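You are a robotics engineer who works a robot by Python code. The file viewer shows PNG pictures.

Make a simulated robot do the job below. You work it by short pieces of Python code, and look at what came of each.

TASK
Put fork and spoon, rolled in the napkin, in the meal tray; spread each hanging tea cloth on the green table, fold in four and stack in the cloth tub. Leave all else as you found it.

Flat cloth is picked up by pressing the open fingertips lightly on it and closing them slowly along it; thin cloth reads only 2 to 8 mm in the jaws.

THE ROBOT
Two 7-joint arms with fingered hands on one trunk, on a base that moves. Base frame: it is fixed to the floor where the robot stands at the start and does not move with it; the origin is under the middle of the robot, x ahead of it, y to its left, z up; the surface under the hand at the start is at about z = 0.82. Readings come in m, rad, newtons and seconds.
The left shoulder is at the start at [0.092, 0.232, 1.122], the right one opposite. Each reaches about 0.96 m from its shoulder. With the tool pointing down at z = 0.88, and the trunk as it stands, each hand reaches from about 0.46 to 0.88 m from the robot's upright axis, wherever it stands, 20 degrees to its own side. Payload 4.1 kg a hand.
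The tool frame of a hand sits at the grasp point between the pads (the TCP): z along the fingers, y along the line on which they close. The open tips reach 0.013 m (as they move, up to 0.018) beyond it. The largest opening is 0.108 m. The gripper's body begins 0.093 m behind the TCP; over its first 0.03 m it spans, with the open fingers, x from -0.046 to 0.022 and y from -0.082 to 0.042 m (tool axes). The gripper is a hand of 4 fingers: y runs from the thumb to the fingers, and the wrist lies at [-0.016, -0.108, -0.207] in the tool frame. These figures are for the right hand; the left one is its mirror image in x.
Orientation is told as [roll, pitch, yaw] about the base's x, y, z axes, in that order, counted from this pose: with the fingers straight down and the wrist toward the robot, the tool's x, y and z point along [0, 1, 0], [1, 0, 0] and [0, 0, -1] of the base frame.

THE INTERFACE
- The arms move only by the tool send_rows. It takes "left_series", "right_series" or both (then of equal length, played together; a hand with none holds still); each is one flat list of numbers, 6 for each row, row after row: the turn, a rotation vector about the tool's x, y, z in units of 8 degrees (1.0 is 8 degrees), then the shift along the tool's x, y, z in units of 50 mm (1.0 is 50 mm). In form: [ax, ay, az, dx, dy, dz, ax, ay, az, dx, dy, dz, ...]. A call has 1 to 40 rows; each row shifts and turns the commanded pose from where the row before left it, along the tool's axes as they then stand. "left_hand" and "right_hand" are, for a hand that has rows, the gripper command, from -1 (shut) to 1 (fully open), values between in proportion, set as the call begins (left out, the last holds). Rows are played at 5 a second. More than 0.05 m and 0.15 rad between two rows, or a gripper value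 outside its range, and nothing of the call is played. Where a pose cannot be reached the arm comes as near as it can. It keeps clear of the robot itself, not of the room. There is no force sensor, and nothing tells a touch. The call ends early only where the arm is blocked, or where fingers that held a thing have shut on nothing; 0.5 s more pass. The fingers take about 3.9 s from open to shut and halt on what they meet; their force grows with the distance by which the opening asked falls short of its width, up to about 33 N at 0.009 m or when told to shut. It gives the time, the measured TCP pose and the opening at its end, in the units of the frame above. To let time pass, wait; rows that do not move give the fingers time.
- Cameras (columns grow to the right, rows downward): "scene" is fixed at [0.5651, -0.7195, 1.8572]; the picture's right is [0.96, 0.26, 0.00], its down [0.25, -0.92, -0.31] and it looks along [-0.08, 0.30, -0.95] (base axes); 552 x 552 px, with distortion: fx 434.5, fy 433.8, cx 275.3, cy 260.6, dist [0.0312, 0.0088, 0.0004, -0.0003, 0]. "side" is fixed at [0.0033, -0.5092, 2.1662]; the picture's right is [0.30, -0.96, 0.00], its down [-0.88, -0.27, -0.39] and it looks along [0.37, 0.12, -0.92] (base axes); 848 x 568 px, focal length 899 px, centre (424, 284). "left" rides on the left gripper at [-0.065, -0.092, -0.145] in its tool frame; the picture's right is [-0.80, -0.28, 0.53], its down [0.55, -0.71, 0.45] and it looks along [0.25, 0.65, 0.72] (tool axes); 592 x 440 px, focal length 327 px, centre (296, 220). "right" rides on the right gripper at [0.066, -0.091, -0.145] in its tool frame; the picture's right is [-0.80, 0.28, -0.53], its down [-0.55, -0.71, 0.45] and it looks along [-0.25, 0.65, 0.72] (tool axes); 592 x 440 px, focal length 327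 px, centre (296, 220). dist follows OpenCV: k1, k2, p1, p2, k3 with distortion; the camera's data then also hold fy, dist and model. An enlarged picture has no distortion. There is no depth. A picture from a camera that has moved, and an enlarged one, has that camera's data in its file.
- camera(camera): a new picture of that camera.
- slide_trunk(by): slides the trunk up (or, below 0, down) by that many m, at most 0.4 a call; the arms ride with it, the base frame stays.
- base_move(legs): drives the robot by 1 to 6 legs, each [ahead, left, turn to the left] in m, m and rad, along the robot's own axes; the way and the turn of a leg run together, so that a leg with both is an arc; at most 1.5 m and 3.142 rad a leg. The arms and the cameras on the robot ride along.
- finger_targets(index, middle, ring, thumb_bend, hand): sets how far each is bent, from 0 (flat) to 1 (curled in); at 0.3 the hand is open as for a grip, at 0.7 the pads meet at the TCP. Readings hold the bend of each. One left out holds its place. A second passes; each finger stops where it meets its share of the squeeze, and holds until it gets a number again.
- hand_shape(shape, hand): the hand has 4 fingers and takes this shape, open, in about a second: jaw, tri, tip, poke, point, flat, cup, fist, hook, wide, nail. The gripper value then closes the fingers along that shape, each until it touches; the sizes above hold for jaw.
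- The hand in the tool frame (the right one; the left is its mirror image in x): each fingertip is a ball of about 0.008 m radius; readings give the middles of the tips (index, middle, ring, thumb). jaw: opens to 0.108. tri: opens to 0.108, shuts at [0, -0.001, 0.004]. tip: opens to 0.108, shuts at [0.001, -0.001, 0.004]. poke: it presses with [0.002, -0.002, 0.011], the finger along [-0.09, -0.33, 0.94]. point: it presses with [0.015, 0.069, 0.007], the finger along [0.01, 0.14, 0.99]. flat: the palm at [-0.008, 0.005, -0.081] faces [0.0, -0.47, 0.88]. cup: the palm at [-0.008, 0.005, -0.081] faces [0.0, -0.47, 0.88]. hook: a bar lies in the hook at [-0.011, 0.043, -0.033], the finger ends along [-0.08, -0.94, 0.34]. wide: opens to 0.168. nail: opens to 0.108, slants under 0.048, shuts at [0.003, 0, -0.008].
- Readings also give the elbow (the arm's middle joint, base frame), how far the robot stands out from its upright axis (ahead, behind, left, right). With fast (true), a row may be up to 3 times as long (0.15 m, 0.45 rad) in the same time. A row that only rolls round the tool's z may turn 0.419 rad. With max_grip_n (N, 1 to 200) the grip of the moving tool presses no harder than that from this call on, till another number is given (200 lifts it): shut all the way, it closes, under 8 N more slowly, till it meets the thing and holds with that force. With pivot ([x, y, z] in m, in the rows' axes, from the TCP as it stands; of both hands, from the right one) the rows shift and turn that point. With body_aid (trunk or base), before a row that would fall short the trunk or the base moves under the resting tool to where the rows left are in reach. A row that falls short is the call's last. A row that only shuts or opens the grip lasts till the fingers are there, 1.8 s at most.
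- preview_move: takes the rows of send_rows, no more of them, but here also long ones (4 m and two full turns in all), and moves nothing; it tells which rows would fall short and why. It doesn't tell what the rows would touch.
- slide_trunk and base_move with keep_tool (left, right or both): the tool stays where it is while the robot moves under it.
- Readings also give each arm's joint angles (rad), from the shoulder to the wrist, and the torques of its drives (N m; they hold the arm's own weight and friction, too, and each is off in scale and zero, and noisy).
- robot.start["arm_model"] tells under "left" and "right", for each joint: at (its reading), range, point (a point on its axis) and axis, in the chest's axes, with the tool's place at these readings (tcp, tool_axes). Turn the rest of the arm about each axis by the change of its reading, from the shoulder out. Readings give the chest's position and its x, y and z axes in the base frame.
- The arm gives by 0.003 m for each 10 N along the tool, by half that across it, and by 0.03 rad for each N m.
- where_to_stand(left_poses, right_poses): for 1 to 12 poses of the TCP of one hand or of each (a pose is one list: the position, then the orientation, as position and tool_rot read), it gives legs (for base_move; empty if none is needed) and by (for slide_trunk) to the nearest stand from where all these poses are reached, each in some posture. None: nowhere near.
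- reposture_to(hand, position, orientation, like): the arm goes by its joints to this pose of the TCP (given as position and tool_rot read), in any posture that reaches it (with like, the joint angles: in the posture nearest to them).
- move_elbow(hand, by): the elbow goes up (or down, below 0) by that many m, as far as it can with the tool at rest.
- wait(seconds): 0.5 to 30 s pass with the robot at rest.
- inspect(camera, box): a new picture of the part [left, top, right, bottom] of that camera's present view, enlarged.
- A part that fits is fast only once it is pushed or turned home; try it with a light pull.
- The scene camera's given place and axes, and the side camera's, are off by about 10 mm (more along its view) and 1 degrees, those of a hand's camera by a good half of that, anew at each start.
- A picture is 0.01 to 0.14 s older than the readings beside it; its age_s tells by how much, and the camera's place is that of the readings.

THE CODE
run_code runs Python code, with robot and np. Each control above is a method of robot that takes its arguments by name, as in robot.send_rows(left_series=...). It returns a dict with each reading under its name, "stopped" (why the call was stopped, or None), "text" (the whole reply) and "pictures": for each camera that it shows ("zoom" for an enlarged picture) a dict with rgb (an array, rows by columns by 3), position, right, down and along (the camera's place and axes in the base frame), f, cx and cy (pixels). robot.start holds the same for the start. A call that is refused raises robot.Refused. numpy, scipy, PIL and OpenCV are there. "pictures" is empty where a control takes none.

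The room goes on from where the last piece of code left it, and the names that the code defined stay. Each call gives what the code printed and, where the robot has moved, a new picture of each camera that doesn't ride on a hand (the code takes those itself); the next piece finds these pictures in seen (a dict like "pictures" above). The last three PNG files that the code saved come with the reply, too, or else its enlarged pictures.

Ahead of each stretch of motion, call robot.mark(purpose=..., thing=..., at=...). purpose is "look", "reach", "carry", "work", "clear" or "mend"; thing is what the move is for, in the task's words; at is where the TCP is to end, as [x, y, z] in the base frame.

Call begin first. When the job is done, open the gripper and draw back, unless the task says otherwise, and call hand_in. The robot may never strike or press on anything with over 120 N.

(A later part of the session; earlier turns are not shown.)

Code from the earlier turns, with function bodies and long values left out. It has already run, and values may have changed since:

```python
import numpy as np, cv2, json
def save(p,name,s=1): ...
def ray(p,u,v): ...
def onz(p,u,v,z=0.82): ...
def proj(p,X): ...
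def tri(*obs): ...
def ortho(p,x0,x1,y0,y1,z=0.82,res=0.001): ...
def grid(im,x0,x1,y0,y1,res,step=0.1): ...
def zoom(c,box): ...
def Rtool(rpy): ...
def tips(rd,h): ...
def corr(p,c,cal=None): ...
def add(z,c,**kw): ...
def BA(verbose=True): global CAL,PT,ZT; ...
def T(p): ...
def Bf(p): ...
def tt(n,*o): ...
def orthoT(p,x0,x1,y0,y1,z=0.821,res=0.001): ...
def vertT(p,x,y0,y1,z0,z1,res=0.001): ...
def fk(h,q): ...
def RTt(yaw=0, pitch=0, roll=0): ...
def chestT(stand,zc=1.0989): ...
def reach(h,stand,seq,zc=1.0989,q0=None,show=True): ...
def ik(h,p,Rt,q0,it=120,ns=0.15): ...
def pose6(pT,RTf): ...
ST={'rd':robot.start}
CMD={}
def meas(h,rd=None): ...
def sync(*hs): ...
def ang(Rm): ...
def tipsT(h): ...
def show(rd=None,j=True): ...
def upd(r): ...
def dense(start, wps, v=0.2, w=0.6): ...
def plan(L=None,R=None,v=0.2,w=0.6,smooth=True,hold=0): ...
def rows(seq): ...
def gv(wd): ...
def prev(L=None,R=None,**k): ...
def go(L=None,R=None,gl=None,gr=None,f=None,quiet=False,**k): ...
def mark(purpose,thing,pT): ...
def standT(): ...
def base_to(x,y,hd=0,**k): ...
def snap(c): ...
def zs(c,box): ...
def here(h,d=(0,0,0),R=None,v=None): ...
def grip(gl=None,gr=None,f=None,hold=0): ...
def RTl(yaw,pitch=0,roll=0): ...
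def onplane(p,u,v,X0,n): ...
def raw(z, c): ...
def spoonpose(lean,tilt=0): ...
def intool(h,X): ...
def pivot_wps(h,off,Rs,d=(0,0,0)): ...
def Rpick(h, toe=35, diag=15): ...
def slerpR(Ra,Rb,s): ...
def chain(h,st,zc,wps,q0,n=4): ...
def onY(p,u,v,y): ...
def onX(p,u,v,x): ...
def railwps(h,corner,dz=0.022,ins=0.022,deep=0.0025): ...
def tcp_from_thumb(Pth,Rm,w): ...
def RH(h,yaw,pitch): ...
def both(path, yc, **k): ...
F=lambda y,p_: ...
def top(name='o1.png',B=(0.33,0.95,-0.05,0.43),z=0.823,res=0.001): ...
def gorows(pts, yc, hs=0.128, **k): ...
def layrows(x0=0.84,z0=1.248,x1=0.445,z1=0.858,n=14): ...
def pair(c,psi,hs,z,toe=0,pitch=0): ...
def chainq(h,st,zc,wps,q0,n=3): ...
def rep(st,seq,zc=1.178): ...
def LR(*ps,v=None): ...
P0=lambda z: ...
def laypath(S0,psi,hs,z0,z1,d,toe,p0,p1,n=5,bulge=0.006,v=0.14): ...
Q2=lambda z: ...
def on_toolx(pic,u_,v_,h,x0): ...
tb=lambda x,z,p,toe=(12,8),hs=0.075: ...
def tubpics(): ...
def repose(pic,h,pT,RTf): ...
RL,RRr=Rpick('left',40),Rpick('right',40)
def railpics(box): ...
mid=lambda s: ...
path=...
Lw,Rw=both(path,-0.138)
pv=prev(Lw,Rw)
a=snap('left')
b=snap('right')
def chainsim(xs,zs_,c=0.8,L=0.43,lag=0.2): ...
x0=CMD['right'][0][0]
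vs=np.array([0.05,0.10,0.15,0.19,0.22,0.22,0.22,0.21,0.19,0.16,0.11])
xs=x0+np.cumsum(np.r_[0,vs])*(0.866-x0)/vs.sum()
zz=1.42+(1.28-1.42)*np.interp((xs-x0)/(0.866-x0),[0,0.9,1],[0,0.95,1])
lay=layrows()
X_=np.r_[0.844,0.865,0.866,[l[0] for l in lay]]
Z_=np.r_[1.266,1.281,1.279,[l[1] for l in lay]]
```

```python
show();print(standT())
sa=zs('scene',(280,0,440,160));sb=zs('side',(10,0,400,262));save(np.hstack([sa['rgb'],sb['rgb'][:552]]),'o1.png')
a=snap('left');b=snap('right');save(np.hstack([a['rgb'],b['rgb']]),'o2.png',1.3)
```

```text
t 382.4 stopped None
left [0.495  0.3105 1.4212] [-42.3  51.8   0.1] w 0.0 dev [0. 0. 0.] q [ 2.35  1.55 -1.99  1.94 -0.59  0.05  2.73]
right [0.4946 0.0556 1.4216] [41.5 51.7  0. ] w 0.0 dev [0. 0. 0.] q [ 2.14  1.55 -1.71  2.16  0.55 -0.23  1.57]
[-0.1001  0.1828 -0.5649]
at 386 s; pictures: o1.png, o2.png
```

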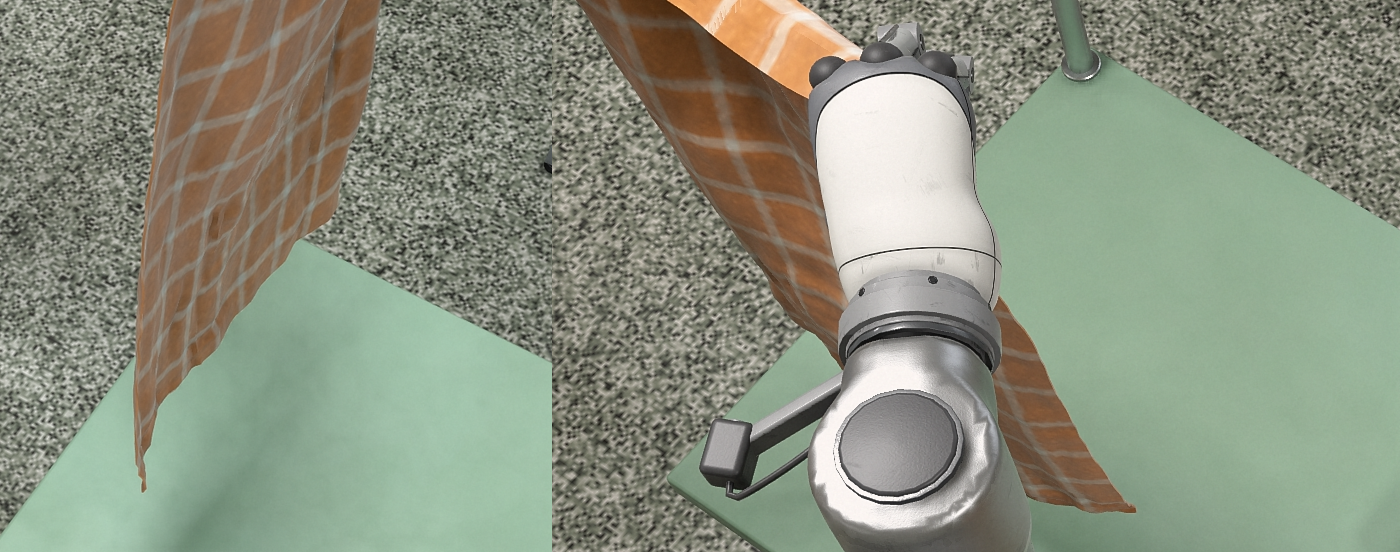

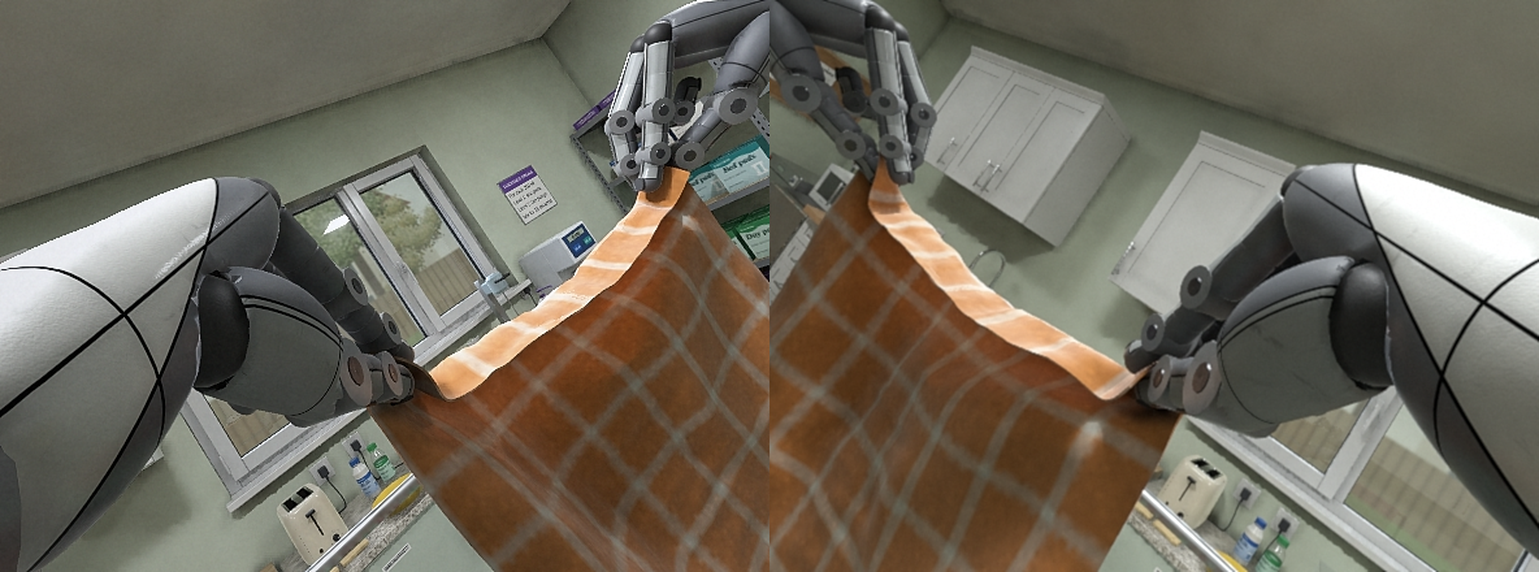

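```python
tt('hem R',(sa,144,492),(sb,1136-552,511))
YC=0.183
def spreadrows(x0,z0=1.42,toe0=42,ztop=1.28):
    vs=np.array([0.05,0.10,0.15,0.19,0.22,0.22,0.22,0.21,0.19,0.16,0.11]);s=np.cumsum(vs)/vs.sum()
    fw=[(x0+(0.866-x0)*t,z0+(ztop-z0)*np.interp(t,[0,0.9,1],[0,0.95,1]),toe0+(36-toe0)*t,52-4*t) for t in s]
    n=14;lay=[]
    for t in np.linspace(0,1,n+1):
        z=1.248+(0.856-1.248)*t;x=min(0.844,0.421+(z-0.822))
        lay.append((x,z,36+10*t,47-29*t))
    return fw+lay
SR=spreadrows(CMD['right'][0][0])
def prevrows(pts,yc,hs=0.128):
    a_={h+'_series':rows([CMD[h]]+[(np.array([x,yc+sg*hs,z]),RH(h,y,p_)) for x,z,y,p_ in pts]) for h,sg in (('left',1),('right',-1))}
    r=robot.preview_move(**a_);print(len(pts),r['text'][:500]);return r
pv=prevrows(SR,YC)
def track(h,pts,yc,hs=0.128,every=3):
    sg=1 if h=='left' else -1;c,Rc_=chestT(standT(),1.181);q=np.array(ST['rd'][h+'_joint angles'],float)
    for i,(x,z,y,p_) in enumerate(pts):
        q,e=ik(h,Rc_.T@(np.array([x,yc+sg*hs,z])-c),Rc_.T@RH(h,y,p_),q,ns=0.0)
        if i%every==0 or i==len(pts)-1: print(h,i,np.round([x,z,y,p_],3),'e%.3f'%e,q.round(2),'elb',(fk(h,q)[2]@Rc_.T+c)[3].round(2))
track('left',SR,YC);track('right',SR,YC)
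```

```text
hem R [0.515  0.0077 1.0098] [0.0001, 0.0001]
26 every row is in reach
left fingertips at the last pose, as now bent (base frame): [[0.53, 0.14, 0.852], [0.545, 0.156, 0.853], [0.545, 0.187, 0.921], [0.529, 0.153, 0.85]]
right fingertips at the last pose, as now bent (base frame): [[0.448, -0.08, 0.852], [0.457, -0.101, 0.85], [0.44, -0.128, 0.921], [0.446, -0.093, 0.849]]
left 0 [ 0.505  1.416 41.835 51.89 ] e0.000 [ 2.28  1.52 -1.94  1.91 -0.58  0.04  2.71] elb [0.12 0.72 1.41]
left 3 [ 0.595  1.38  40.385 50.923] e0.000 [ 1.94  1.37 -1.67  1.7  -0.56  0.06  2.57] elb [0.19 0.7  1.37]
left 6 [ 0.729  1.327 38.209 49.473] e0.000 [ 1.64  1.07 -1.41  1.25 -0.52  0.19  2.34] elb [0.29 0.64 1.3 ]
left 9 [ 0.844  1.284 36.363 48.242] e0.000 [ 1.56  0.69 -1.26  0.59 -0.4   0.46  2.01] elb [0.36 0.52 1.24]
left 12 [ 0.819  1.22  36.714 44.929] e0.000 [ 1.47  0.79 -1.26  0.83 -0.5   0.35  2.1 ] elb [0.34 0.57 1.22]
left 15 [ 0.735  1.136 38.857 38.714] e0.000 [ 1.41  1.01 -1.41  1.27 -0.61  0.17  2.28] elb [0.3  0.64 1.22]
left 18 [ 0.651  1.052 41.    32.5  ] e0.000 [ 1.41  1.14 -1.6   1.57 -0.69  0.02  2.38] elb [0.27 0.68 1.23]
left 21 [ 0.567  0.968 43.143 26.286] e0.000 [ 1.45  1.19 -1.84  1.8  -0.74 -0.14  2.41] elb [0.25 0.69 1.24]
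left 24 [ 0.483  0.884 45.286 20.071] e0.000 [ 1.46  1.16 -2.08  1.96 -0.74 -0.33  2.35] elb [0.26 0.69 1.24]
left 25 [ 0.455  0.856 46.    18.   ] e0.000 [ 1.45  1.14 -2.15  2.   -0.74 -0.39  2.32] elb [0.26 0.69 1.23]
right 0 [ 0.505  1.416 41.835 51.89 ] e0.000 [ 2.05  1.52 -1.67  2.11  0.5  -0.19  1.59] elb [ 0.12 -0.36  1.39]
right 3 [ 0.595  1.38  40.385 50.923] e0.000 [ 1.86  1.36 -1.58  1.88  0.4  -0.14  1.59] elb [ 0.19 -0.34  1.36]
right 6 [ 0.729  1.327 38.209 49.473] e0.000 [ 1.73  1.08 -1.58  1.43  0.4   0.02  1.51] elb [ 0.27 -0.27  1.32]
right 9 [ 0.844  1.284 36.363 48.242] e0.000 [ 1.73  0.74 -1.79  0.78  0.53  0.33  1.51] elb [ 0.34 -0.16  1.29]
right 12 [ 0.819  1.22  36.714 44.929] e0.000 [ 1.63  0.83 -1.66  1.02  0.47  0.19  1.42] elb [ 0.33 -0.21  1.27]
right 15 [ 0.735  1.136 38.857 38.714] e0.000 [ 1.48  1.01 -1.55  1.45  0.35 -0.02  1.39] elb [ 0.29 -0.28  1.24]
right 18 [ 0.651  1.052 41.    32.5  ] e0.000 [ 1.34  1.11 -1.52  1.74  0.24 -0.16  1.4 ] elb [ 0.26 -0.32  1.21]
right 21 [ 0.567  0.968 43.143 26.286] e0.000 [ 1.19  1.17 -1.53  1.95  0.13 -0.27  1.4 ] elb [ 0.23 -0.34  1.18]
right 24 [ 0.483  0.884 45.286 20.071] e0.000 [ 1.04  1.18 -1.57  2.09  0.01 -0.39  1.38] elb [ 0.21 -0.36  1.15]
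right 25 [ 0.455  0.856 46.    18.   ] e0.000 [ 0.99  1.17 -1.59  2.13 -0.04 -0.42  1.37] elb [ 0.2  -0.36  1.13]
at 386 s; pictures: scene, side
```

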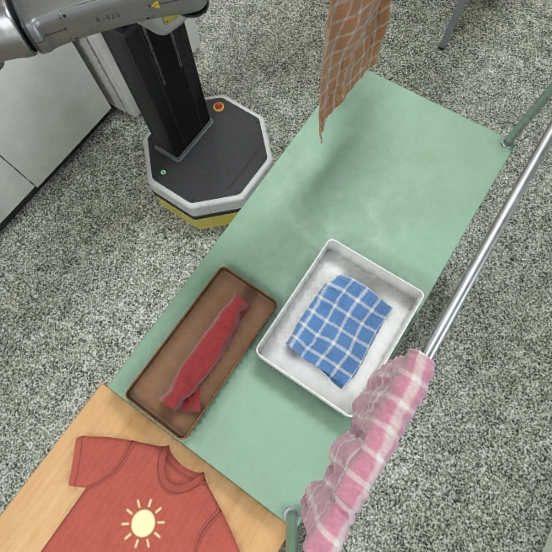

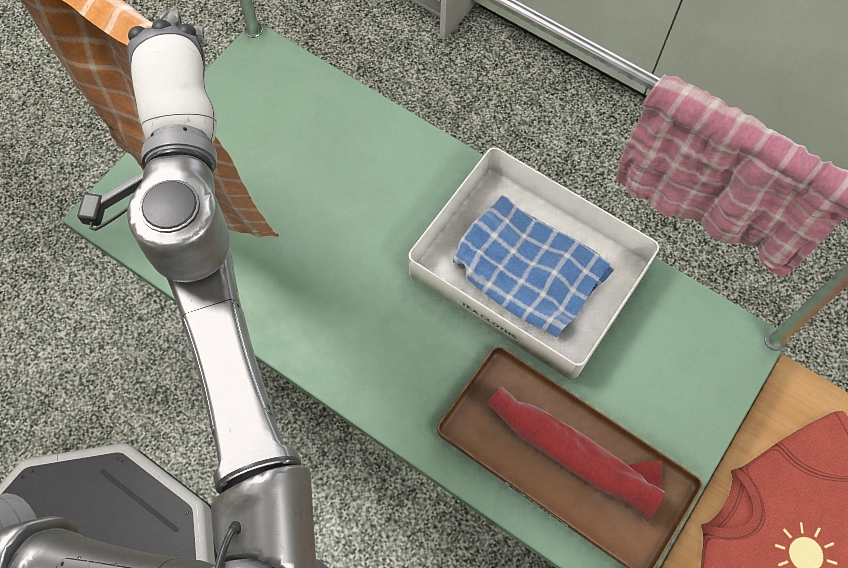

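```python
def hemtip():
    im=robot.camera(camera='scene')['pictures']['scene']['rgb'][90:170,290:360].astype(int)
    m=(im[...,0]>im[...,1]+20)&(im[...,0]>im[...,2]+40);ys,xs=np.nonzero(m);k=ys>=ys.max()-8
    return round(xs[k].mean()+290,1),ys.max()+90
print([hemtip() for i in range(6)])
mark('work','orange tea cloth',(0.44,YC-0.128,0.845))
ok=gorows(SR,YC)
print(T(ST['rd']['left_elbow']),T(ST['rd']['right_elbow']))
sc,sd=top()
a=snap('left');b=snap('right');save(np.hstack([a['rgb'],b['rgb']]),'o2.png',1.3)
```

```text
[(np.float64(321.2), np.int64(129)), (np.float64(321.2), np.int64(129)), (np.float64(321.2), np.int64(129)), (np.float64(321.1), np.int64(129)), (np.float64(321.2), np.int64(129)), (np.float64(321.2), np.int64(129))]
t 392.1 stopped None
left [0.4574 0.3113 0.856 ] [-46.3  18.1   0.1] w 0.0 dev [2.4 0.3 0. ] q [ 1.39  1.18 -2.07  2.04 -0.66 -0.38  2.19]
right [0.4574 0.0551 0.8547] [46.1 18.1 -0.1] w 0.0 dev [ 2.4  0.1 -1.3] q [ 0.98  1.18 -1.58  2.15 -0.04 -0.44  1.37]
[0.2553 0.6962 1.219 ] [ 0.2085 -0.3638  1.128 ]
at 392 s; pictures: scene, side, o1.png, o2.png
```

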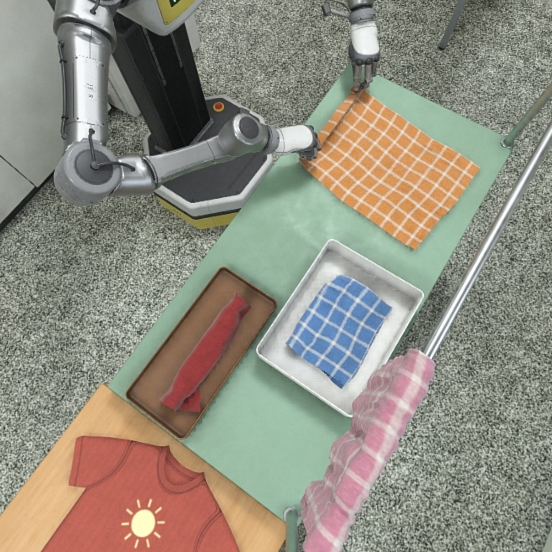

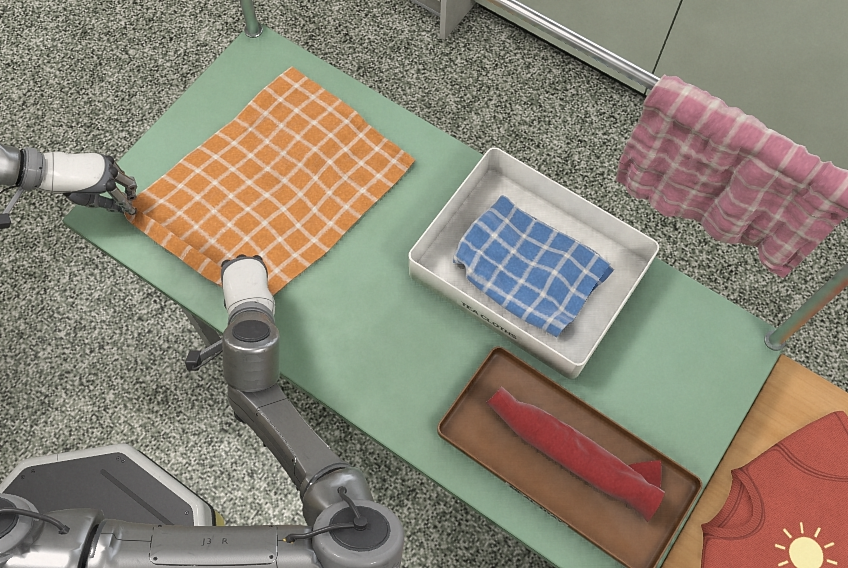

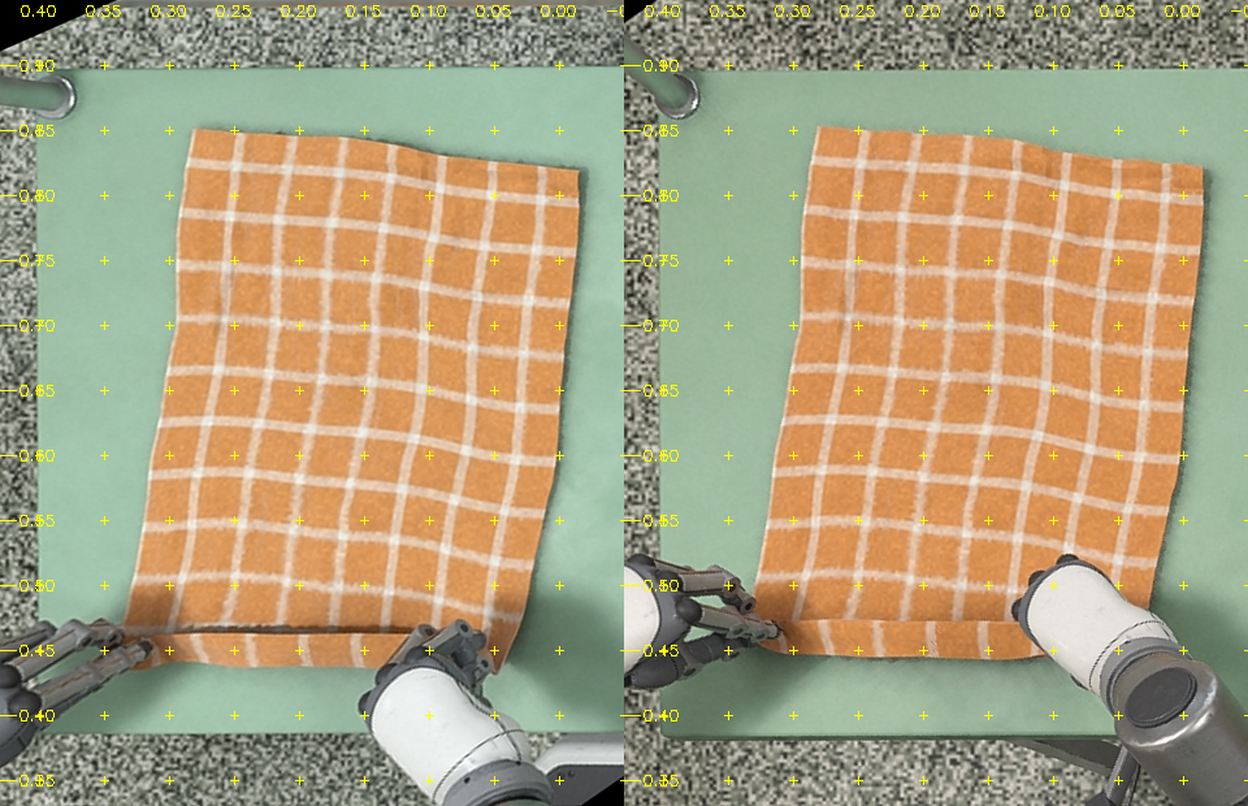

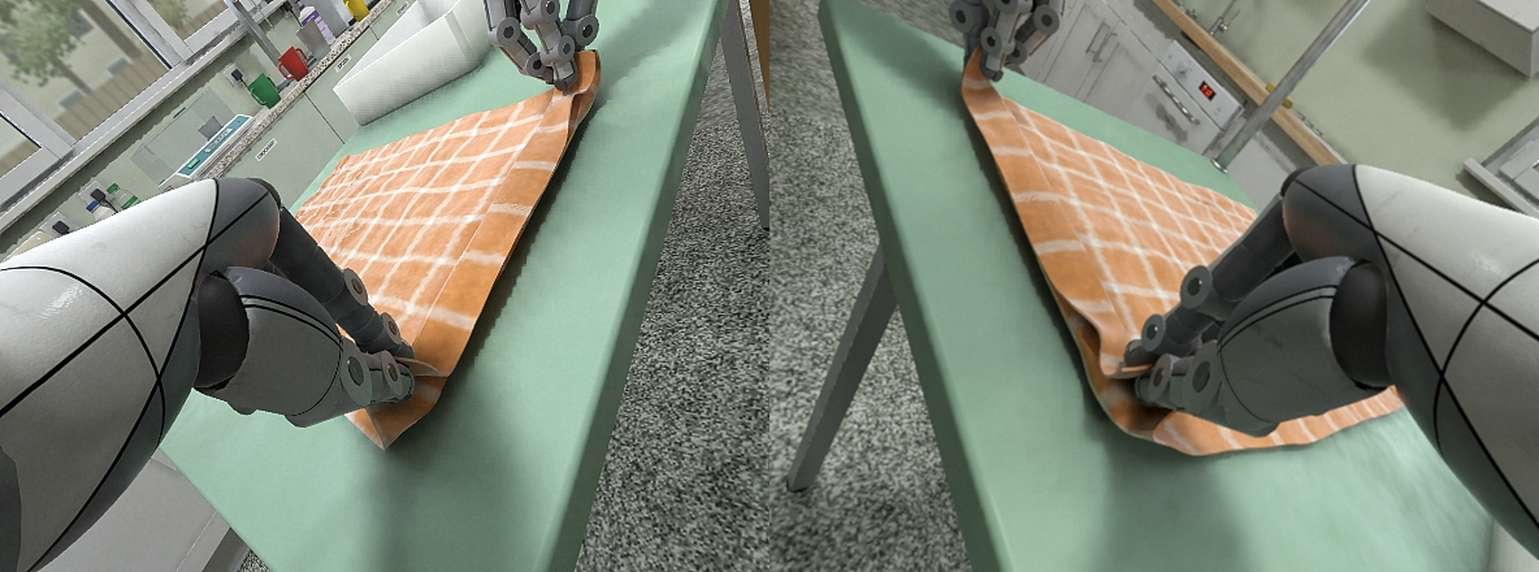

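```python
L=[((0.432,0.314,0.851),RH('left',46,17),0.06),((0.416,0.316,0.843),RH('left',46,15),0.04)]
R=[((0.412,0.057,0.851),RH('right',46,17),0.08),((0.391,0.058,0.843),RH('right',46,15),0.04)]
pv=prev(L,R)
if 'every row is in reach' in pv['text']: go(L,R)
sc,sd=top()
a=snap('left');b=snap('right');save(np.hstack([a['rgb'],b['rgb']]),'o2.png',1.3)
```

```text
6 rows: every row is in reach
left fingertips at the last pose, as now bent (base frame): [[0.494, 0.157, 0.839], [0.51, 0.174, 0.839], [0.511, 0.201, 0.91], [0.494, 0.17, 0.837]]
right fingertips at the last pose, as now bent (base frame): [[0.389, -0.057, 0.839], [0.397, -0.078, 0.837], [0.384, -0.103, 0.91], [0.386, -0.07, 0.837]]
t 393.8 stopped None
left [0.4182 0.3166 0.8431] [-45.9  15.2  -0.1] w 0.0 dev [2.2 0.6 0.1] q [ 1.4   1.18 -2.16  2.14 -0.61 -0.47  2.12]
right [0.3923 0.058  0.8425] [46.1 15.1  0.1] w 0.0 dev [ 1.3 -0.  -0.5] q [ 0.94  1.2  -1.64  2.3  -0.1  -0.59  1.38]
at 394 s; pictures: scene, side, o1.png, o2.png
```

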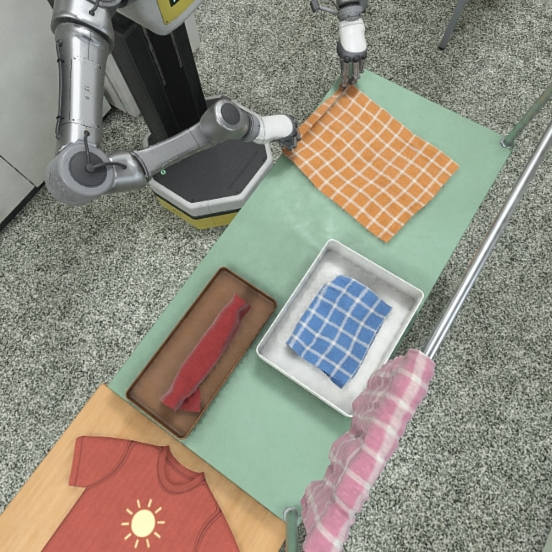

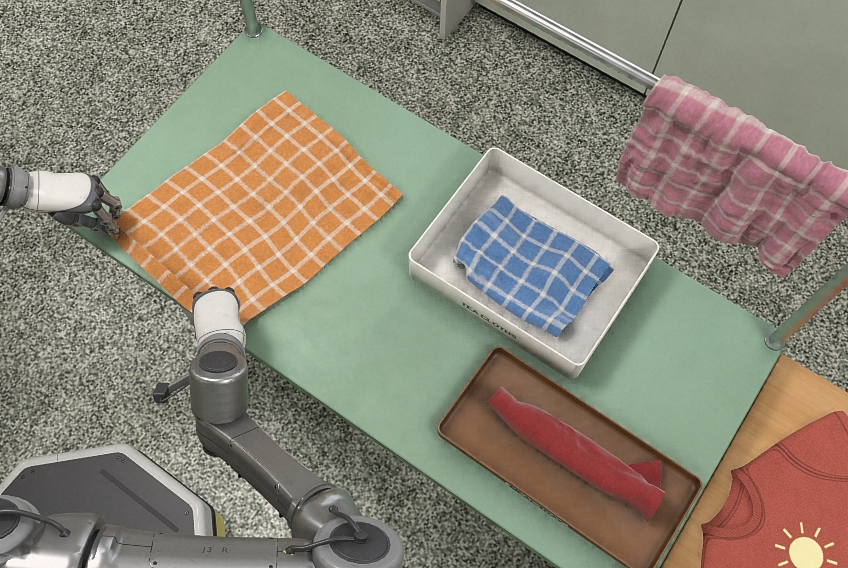

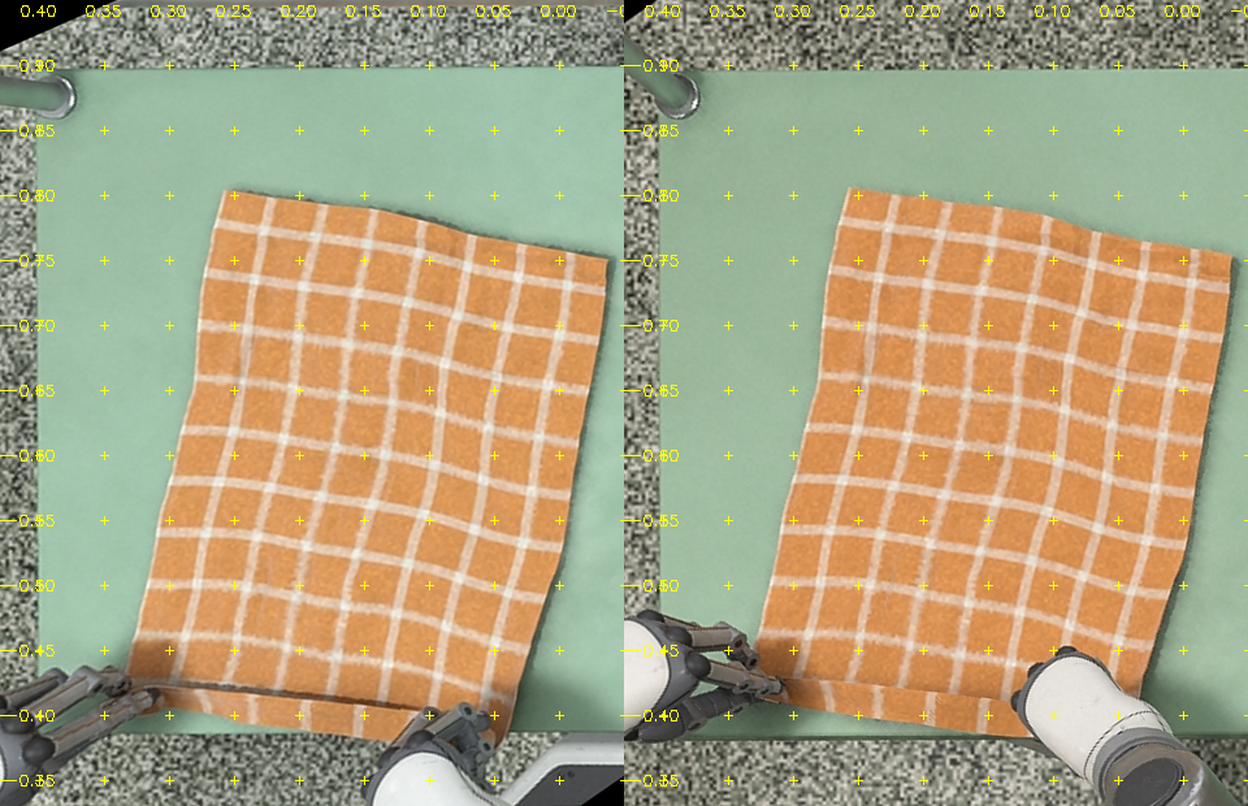

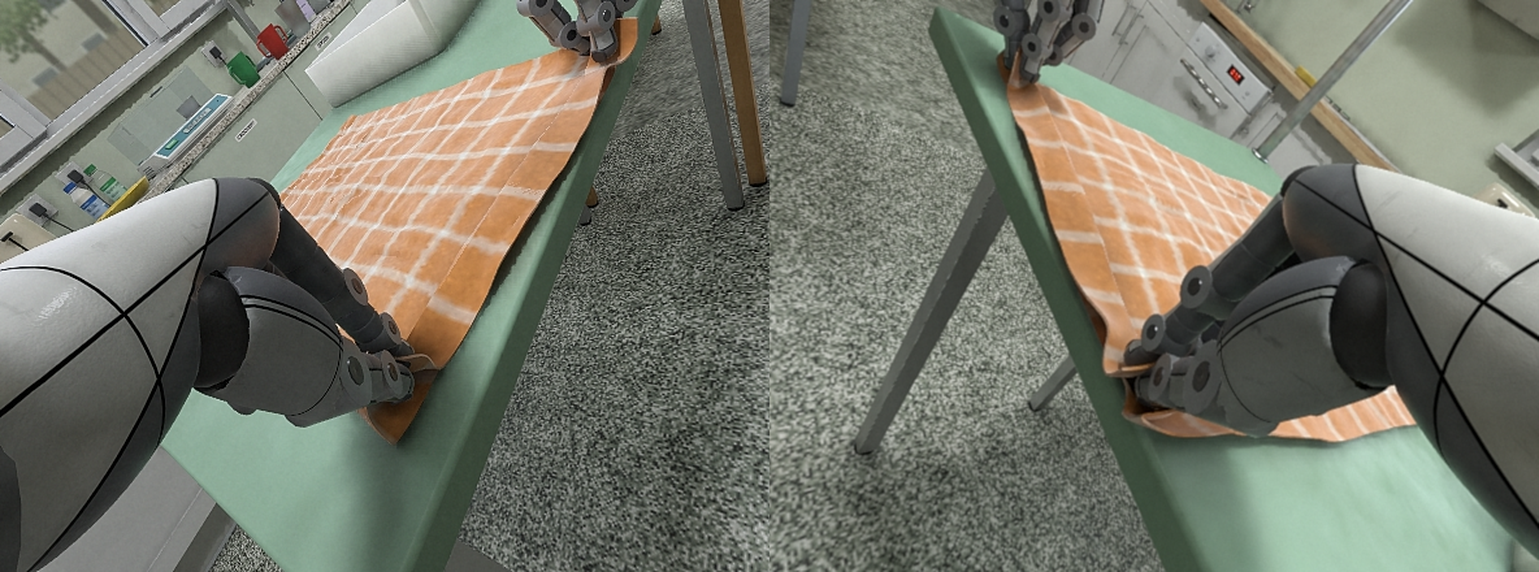

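```python
z1=zs('left',(250,230,410,350));z2=zs('right',(205,230,365,350));z3=zs('left',(400,0,520,90));z4=zs('right',(155,5,275,95))
save(np.vstack([np.hstack([z1['rgb'],z2['rgb']]),np.hstack([z3['rgb'],z4['rgb']])]),'o1.png',1.25)
z5=zs('side',(70,180,270,340));z6=zs('scene',(270,65,375,175));save(np.hstack([z5['rgb'][:552],z6['rgb']]),'o2.png',1.1)
```

```text
at 394 s; pictures: o1.png, o2.png
```

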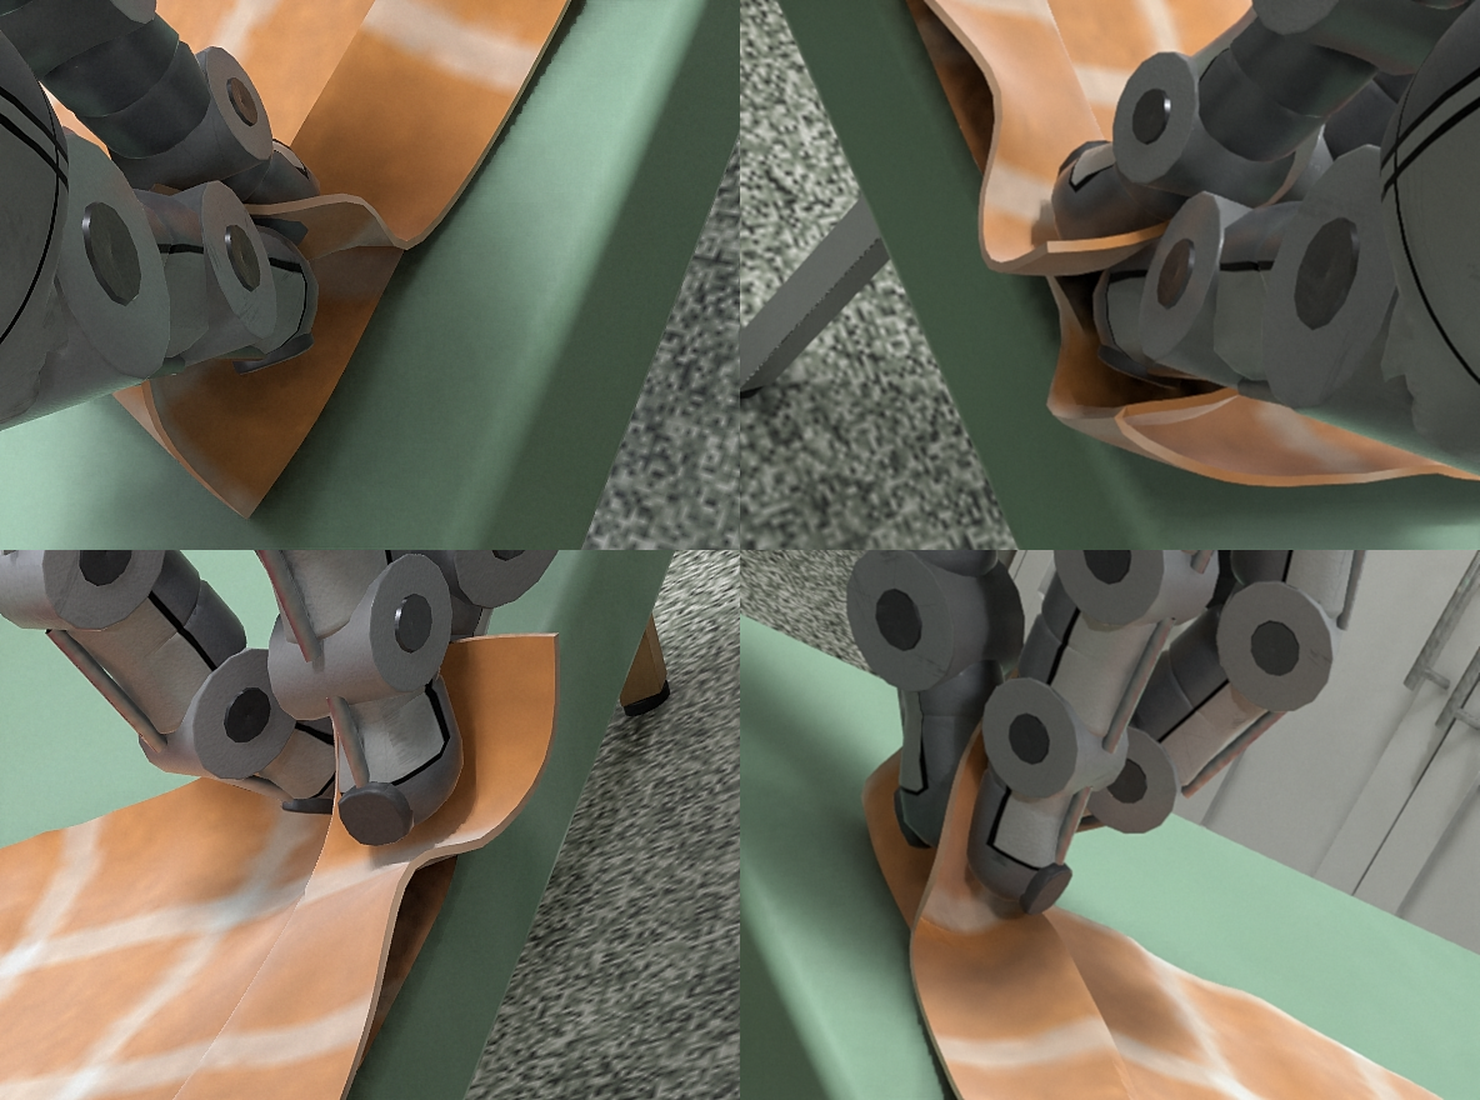

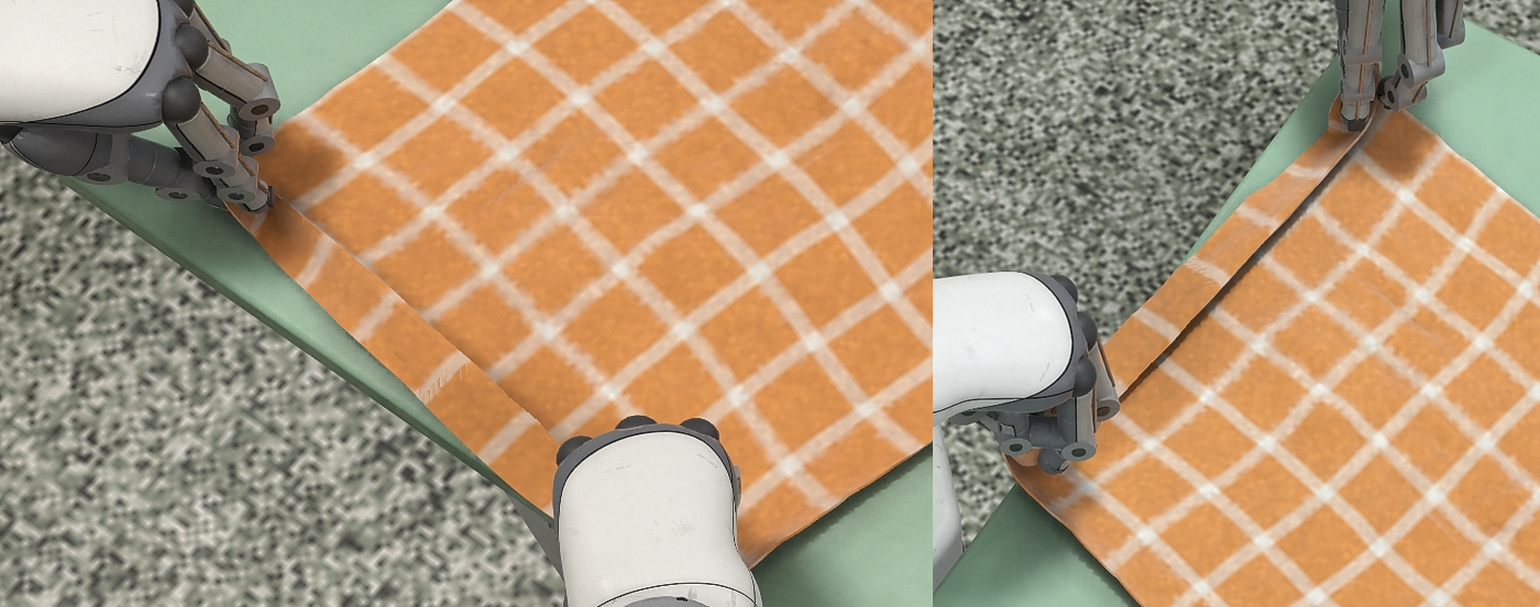

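```python
mark('clear','orange tea cloth',(0.391,0.058,0.853))
go([here('left',(0,0,0.01))],[here('right',(0,0,0.01))],gl=0.07,gr=0.07,v=0.012,hold=3)
sc,sd=top()
a=snap('left');b=snap('right');save(np.hstack([a['rgb'],b['rgb']]),'o2.png',1.3)
```

```text
t 395.6 stopped None
left [0.4182 0.3166 0.8517] [-45.9  15.1  -0.1] w 0.0722 dev [ 2.2  0.6 -1.3] q [ 1.44  1.19 -2.19  2.15 -0.6  -0.47  2.13]
right [0.3932 0.0578 0.8516] [46.1 14.9  0.1] w 0.0722 dev [ 2.2 -0.2 -1.4] q [ 0.96  1.22 -1.65  2.32 -0.07 -0.59  1.37]
at 397 s; pictures: scene, side, o1.png, o2.png
```

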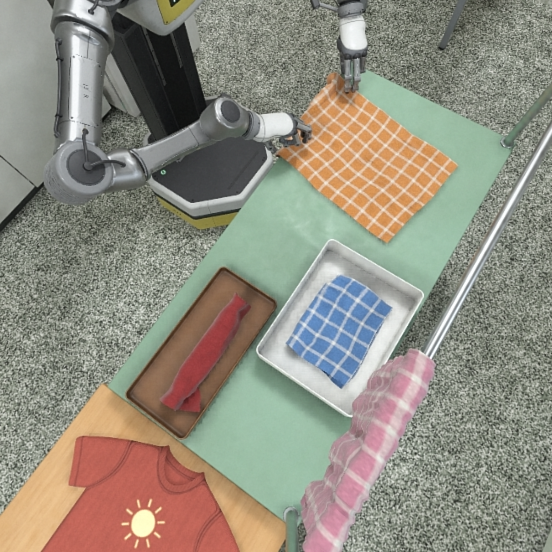

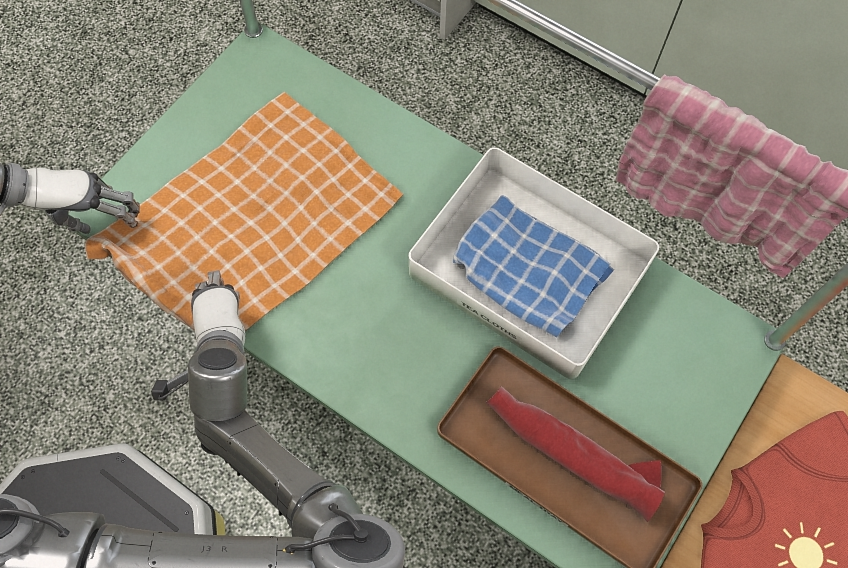

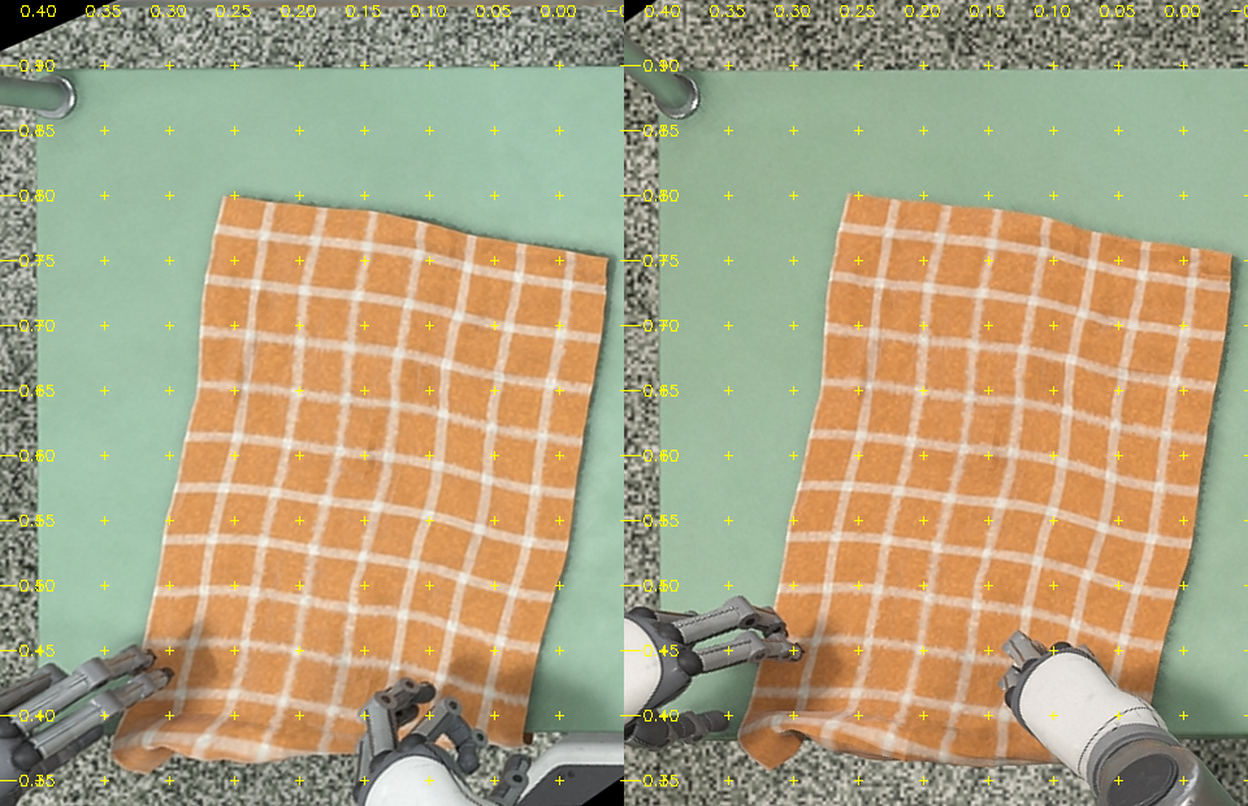

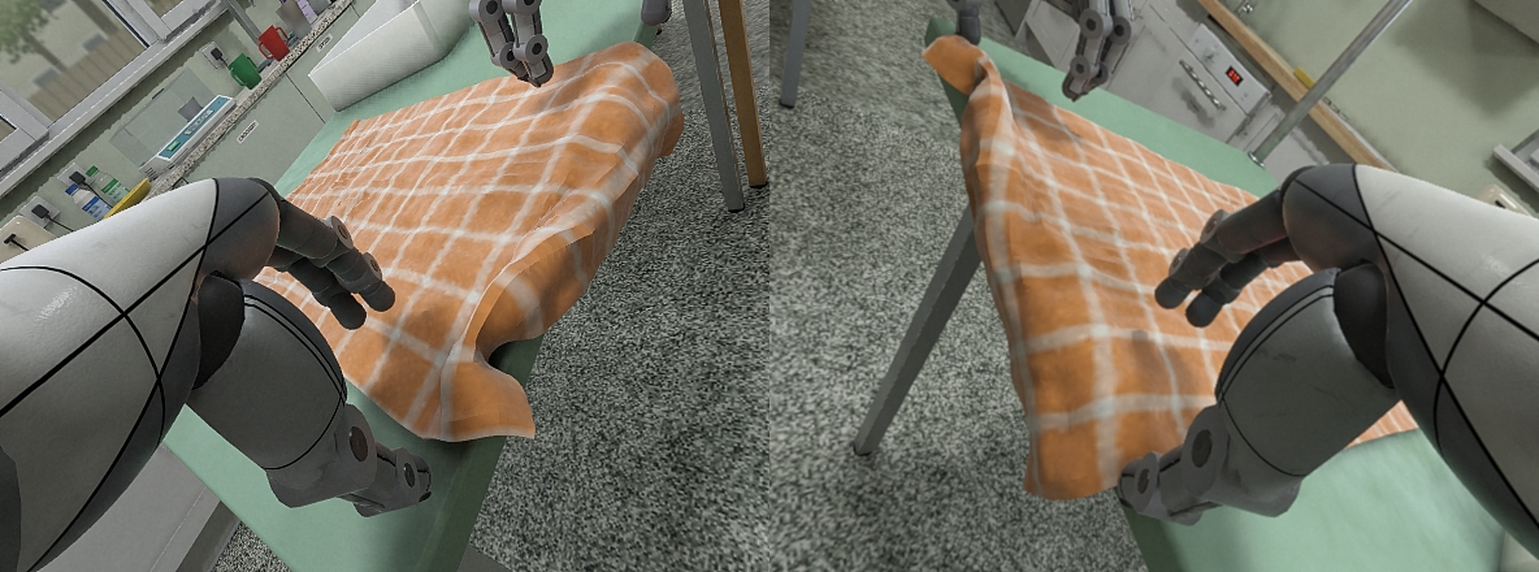

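```python
P0=lambda z:pair((0.70,0.1235),-9.2,0.112,z,8,0.5)
L=[here('left',(0.008,0.002,0.025),None,0.1),((0.58,0.28,0.895),RTt(-30,8),0.22)]
R=[here('right',(0.008,-0.002,0.025),None,0.1),((0.55,0.035,0.895),RTt(20,8),0.22)]
L2,R2=LR(P0(0.868),P0(0.845),P0(0.832),v=[0.2,0.1,0.04]);L+=L2;R+=R2
L3,R3=LR(pair((0.776,0.178),0,0.113,0.832,8,0.5),v=[0.08])
mark('mend','orange tea cloth',R3[0][0])
pv=prev(L+L3,R+R3)
if 'every row is in reach' in pv['text']:
    if go(L,R): go(L3,R3)
print(T(ST['rd']['left_elbow']),T(ST['rd']['right_elbow']))
sc,sd=top()
```

```text
19 rows: every row is in reach
left fingertips at the last pose, as now bent (base frame): [[0.864, 0.003, 0.827], [0.873, 0.02, 0.828], [0.835, 0.059, 0.892], [0.794, 0.054, 0.828]]
right fingertips at the last pose, as now bent (base frame): [[0.802, -0.181, 0.827], [0.8, -0.2, 0.828], [0.746, -0.209, 0.892], [0.716, -0.181, 0.828]]
t 400.3 stopped None
left [0.7211 0.2342 0.8334] [-17.4   0.7   0. ] w 0.0725 dev [3.2 0.1 1.4] q [ 1.75  0.39 -2.5   1.23  0.95 -0.15  1.79]
right [0.6841 0.0126 0.8333] [-1.1  0.6  0.1] w 0.0725 dev [ 2.  -0.4  1.3] q [ 1.34  0.77 -1.69  1.5   0.77 -0.85  1.47]
t 402.2 stopped None
left [0.7804 0.2911 0.8333] [-8.2  0.5 -0.2] w 0.0461 dev [4.4 0.1 1.3] q [ 1.64  0.36 -2.35  0.93  1.69 -0.31  1.04]
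right [0.7787 0.0656 0.8339] [8.3 0.4 0.3] w 0.0504 dev [2.7 0.6 1.9] q [ 1.39  0.45 -1.67  0.91  1.2  -0.65  0.9 ]
[0.3788 0.4074 1.208 ] [ 0.3664 -0.1036  1.139 ]
at 403 s; pictures: scene, side, o1.png
```

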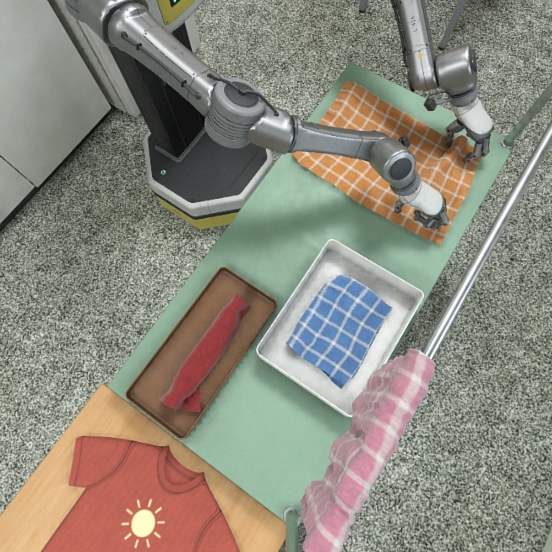

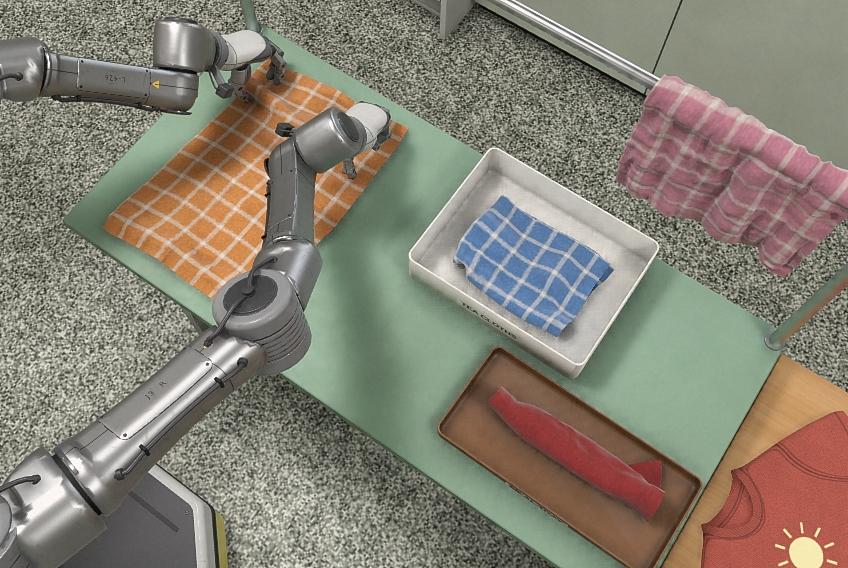

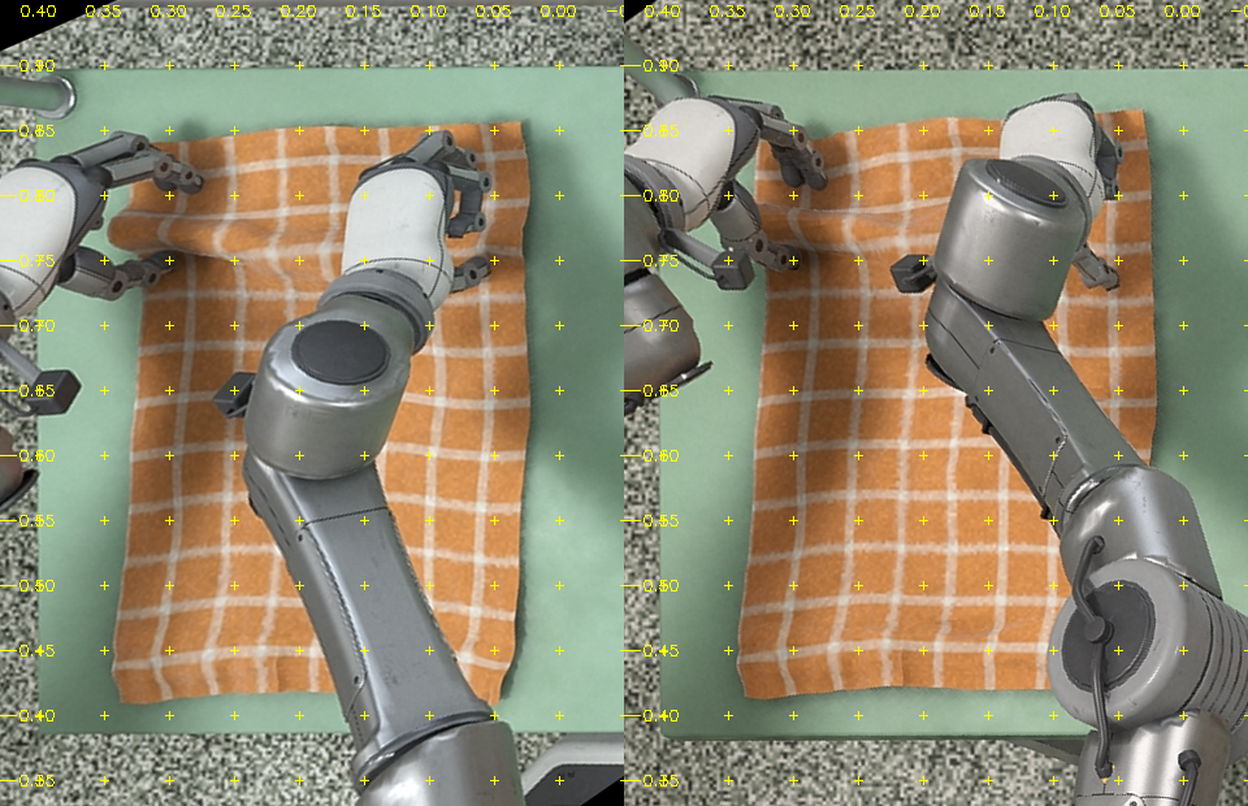

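```python
mark('reach','orange tea cloth',(0.642,0.056,0.833))
L,R=LR(pair((0.776,0.178),0,0.113,0.862,8,0.5),v=[0.06]);go(L,R,quiet=True)
L,R=LR(pair((0.74,0.177),0,0.116,0.882,6,0.5),pair((0.67,0.176),0,0.12,0.878,3,0.5),pair((0.642,0.176),0,0.12,0.858,2,0.5),v=[0.15,0.15,0.1])
go(L,R,gl=0.08,gr=0.08,f=15)
print(T(ST['rd']['left_elbow']),T(ST['rd']['right_elbow']))
sc,sd=top('o1.png')
```

```text
t 407.2 stopped None
left [0.6442 0.2969 0.8569] [-2.2  0.6 -0.2] w 0.0797 dev [ 2.2  0.9 -1.1] q [ 1.64  0.75 -2.09  1.69  0.74 -0.72  1.84]
right [0.6447 0.0559 0.8581] [2.1 0.4 0.1] w 0.0818 dev [ 2.7 -0.1  0.1] q [ 1.39  0.79 -1.7   1.68  0.74 -0.94  1.55]
[0.3529 0.5421 1.255 ] [ 0.3354 -0.2225  1.18  ]
at 407 s; pictures: scene, side, o1.png
```

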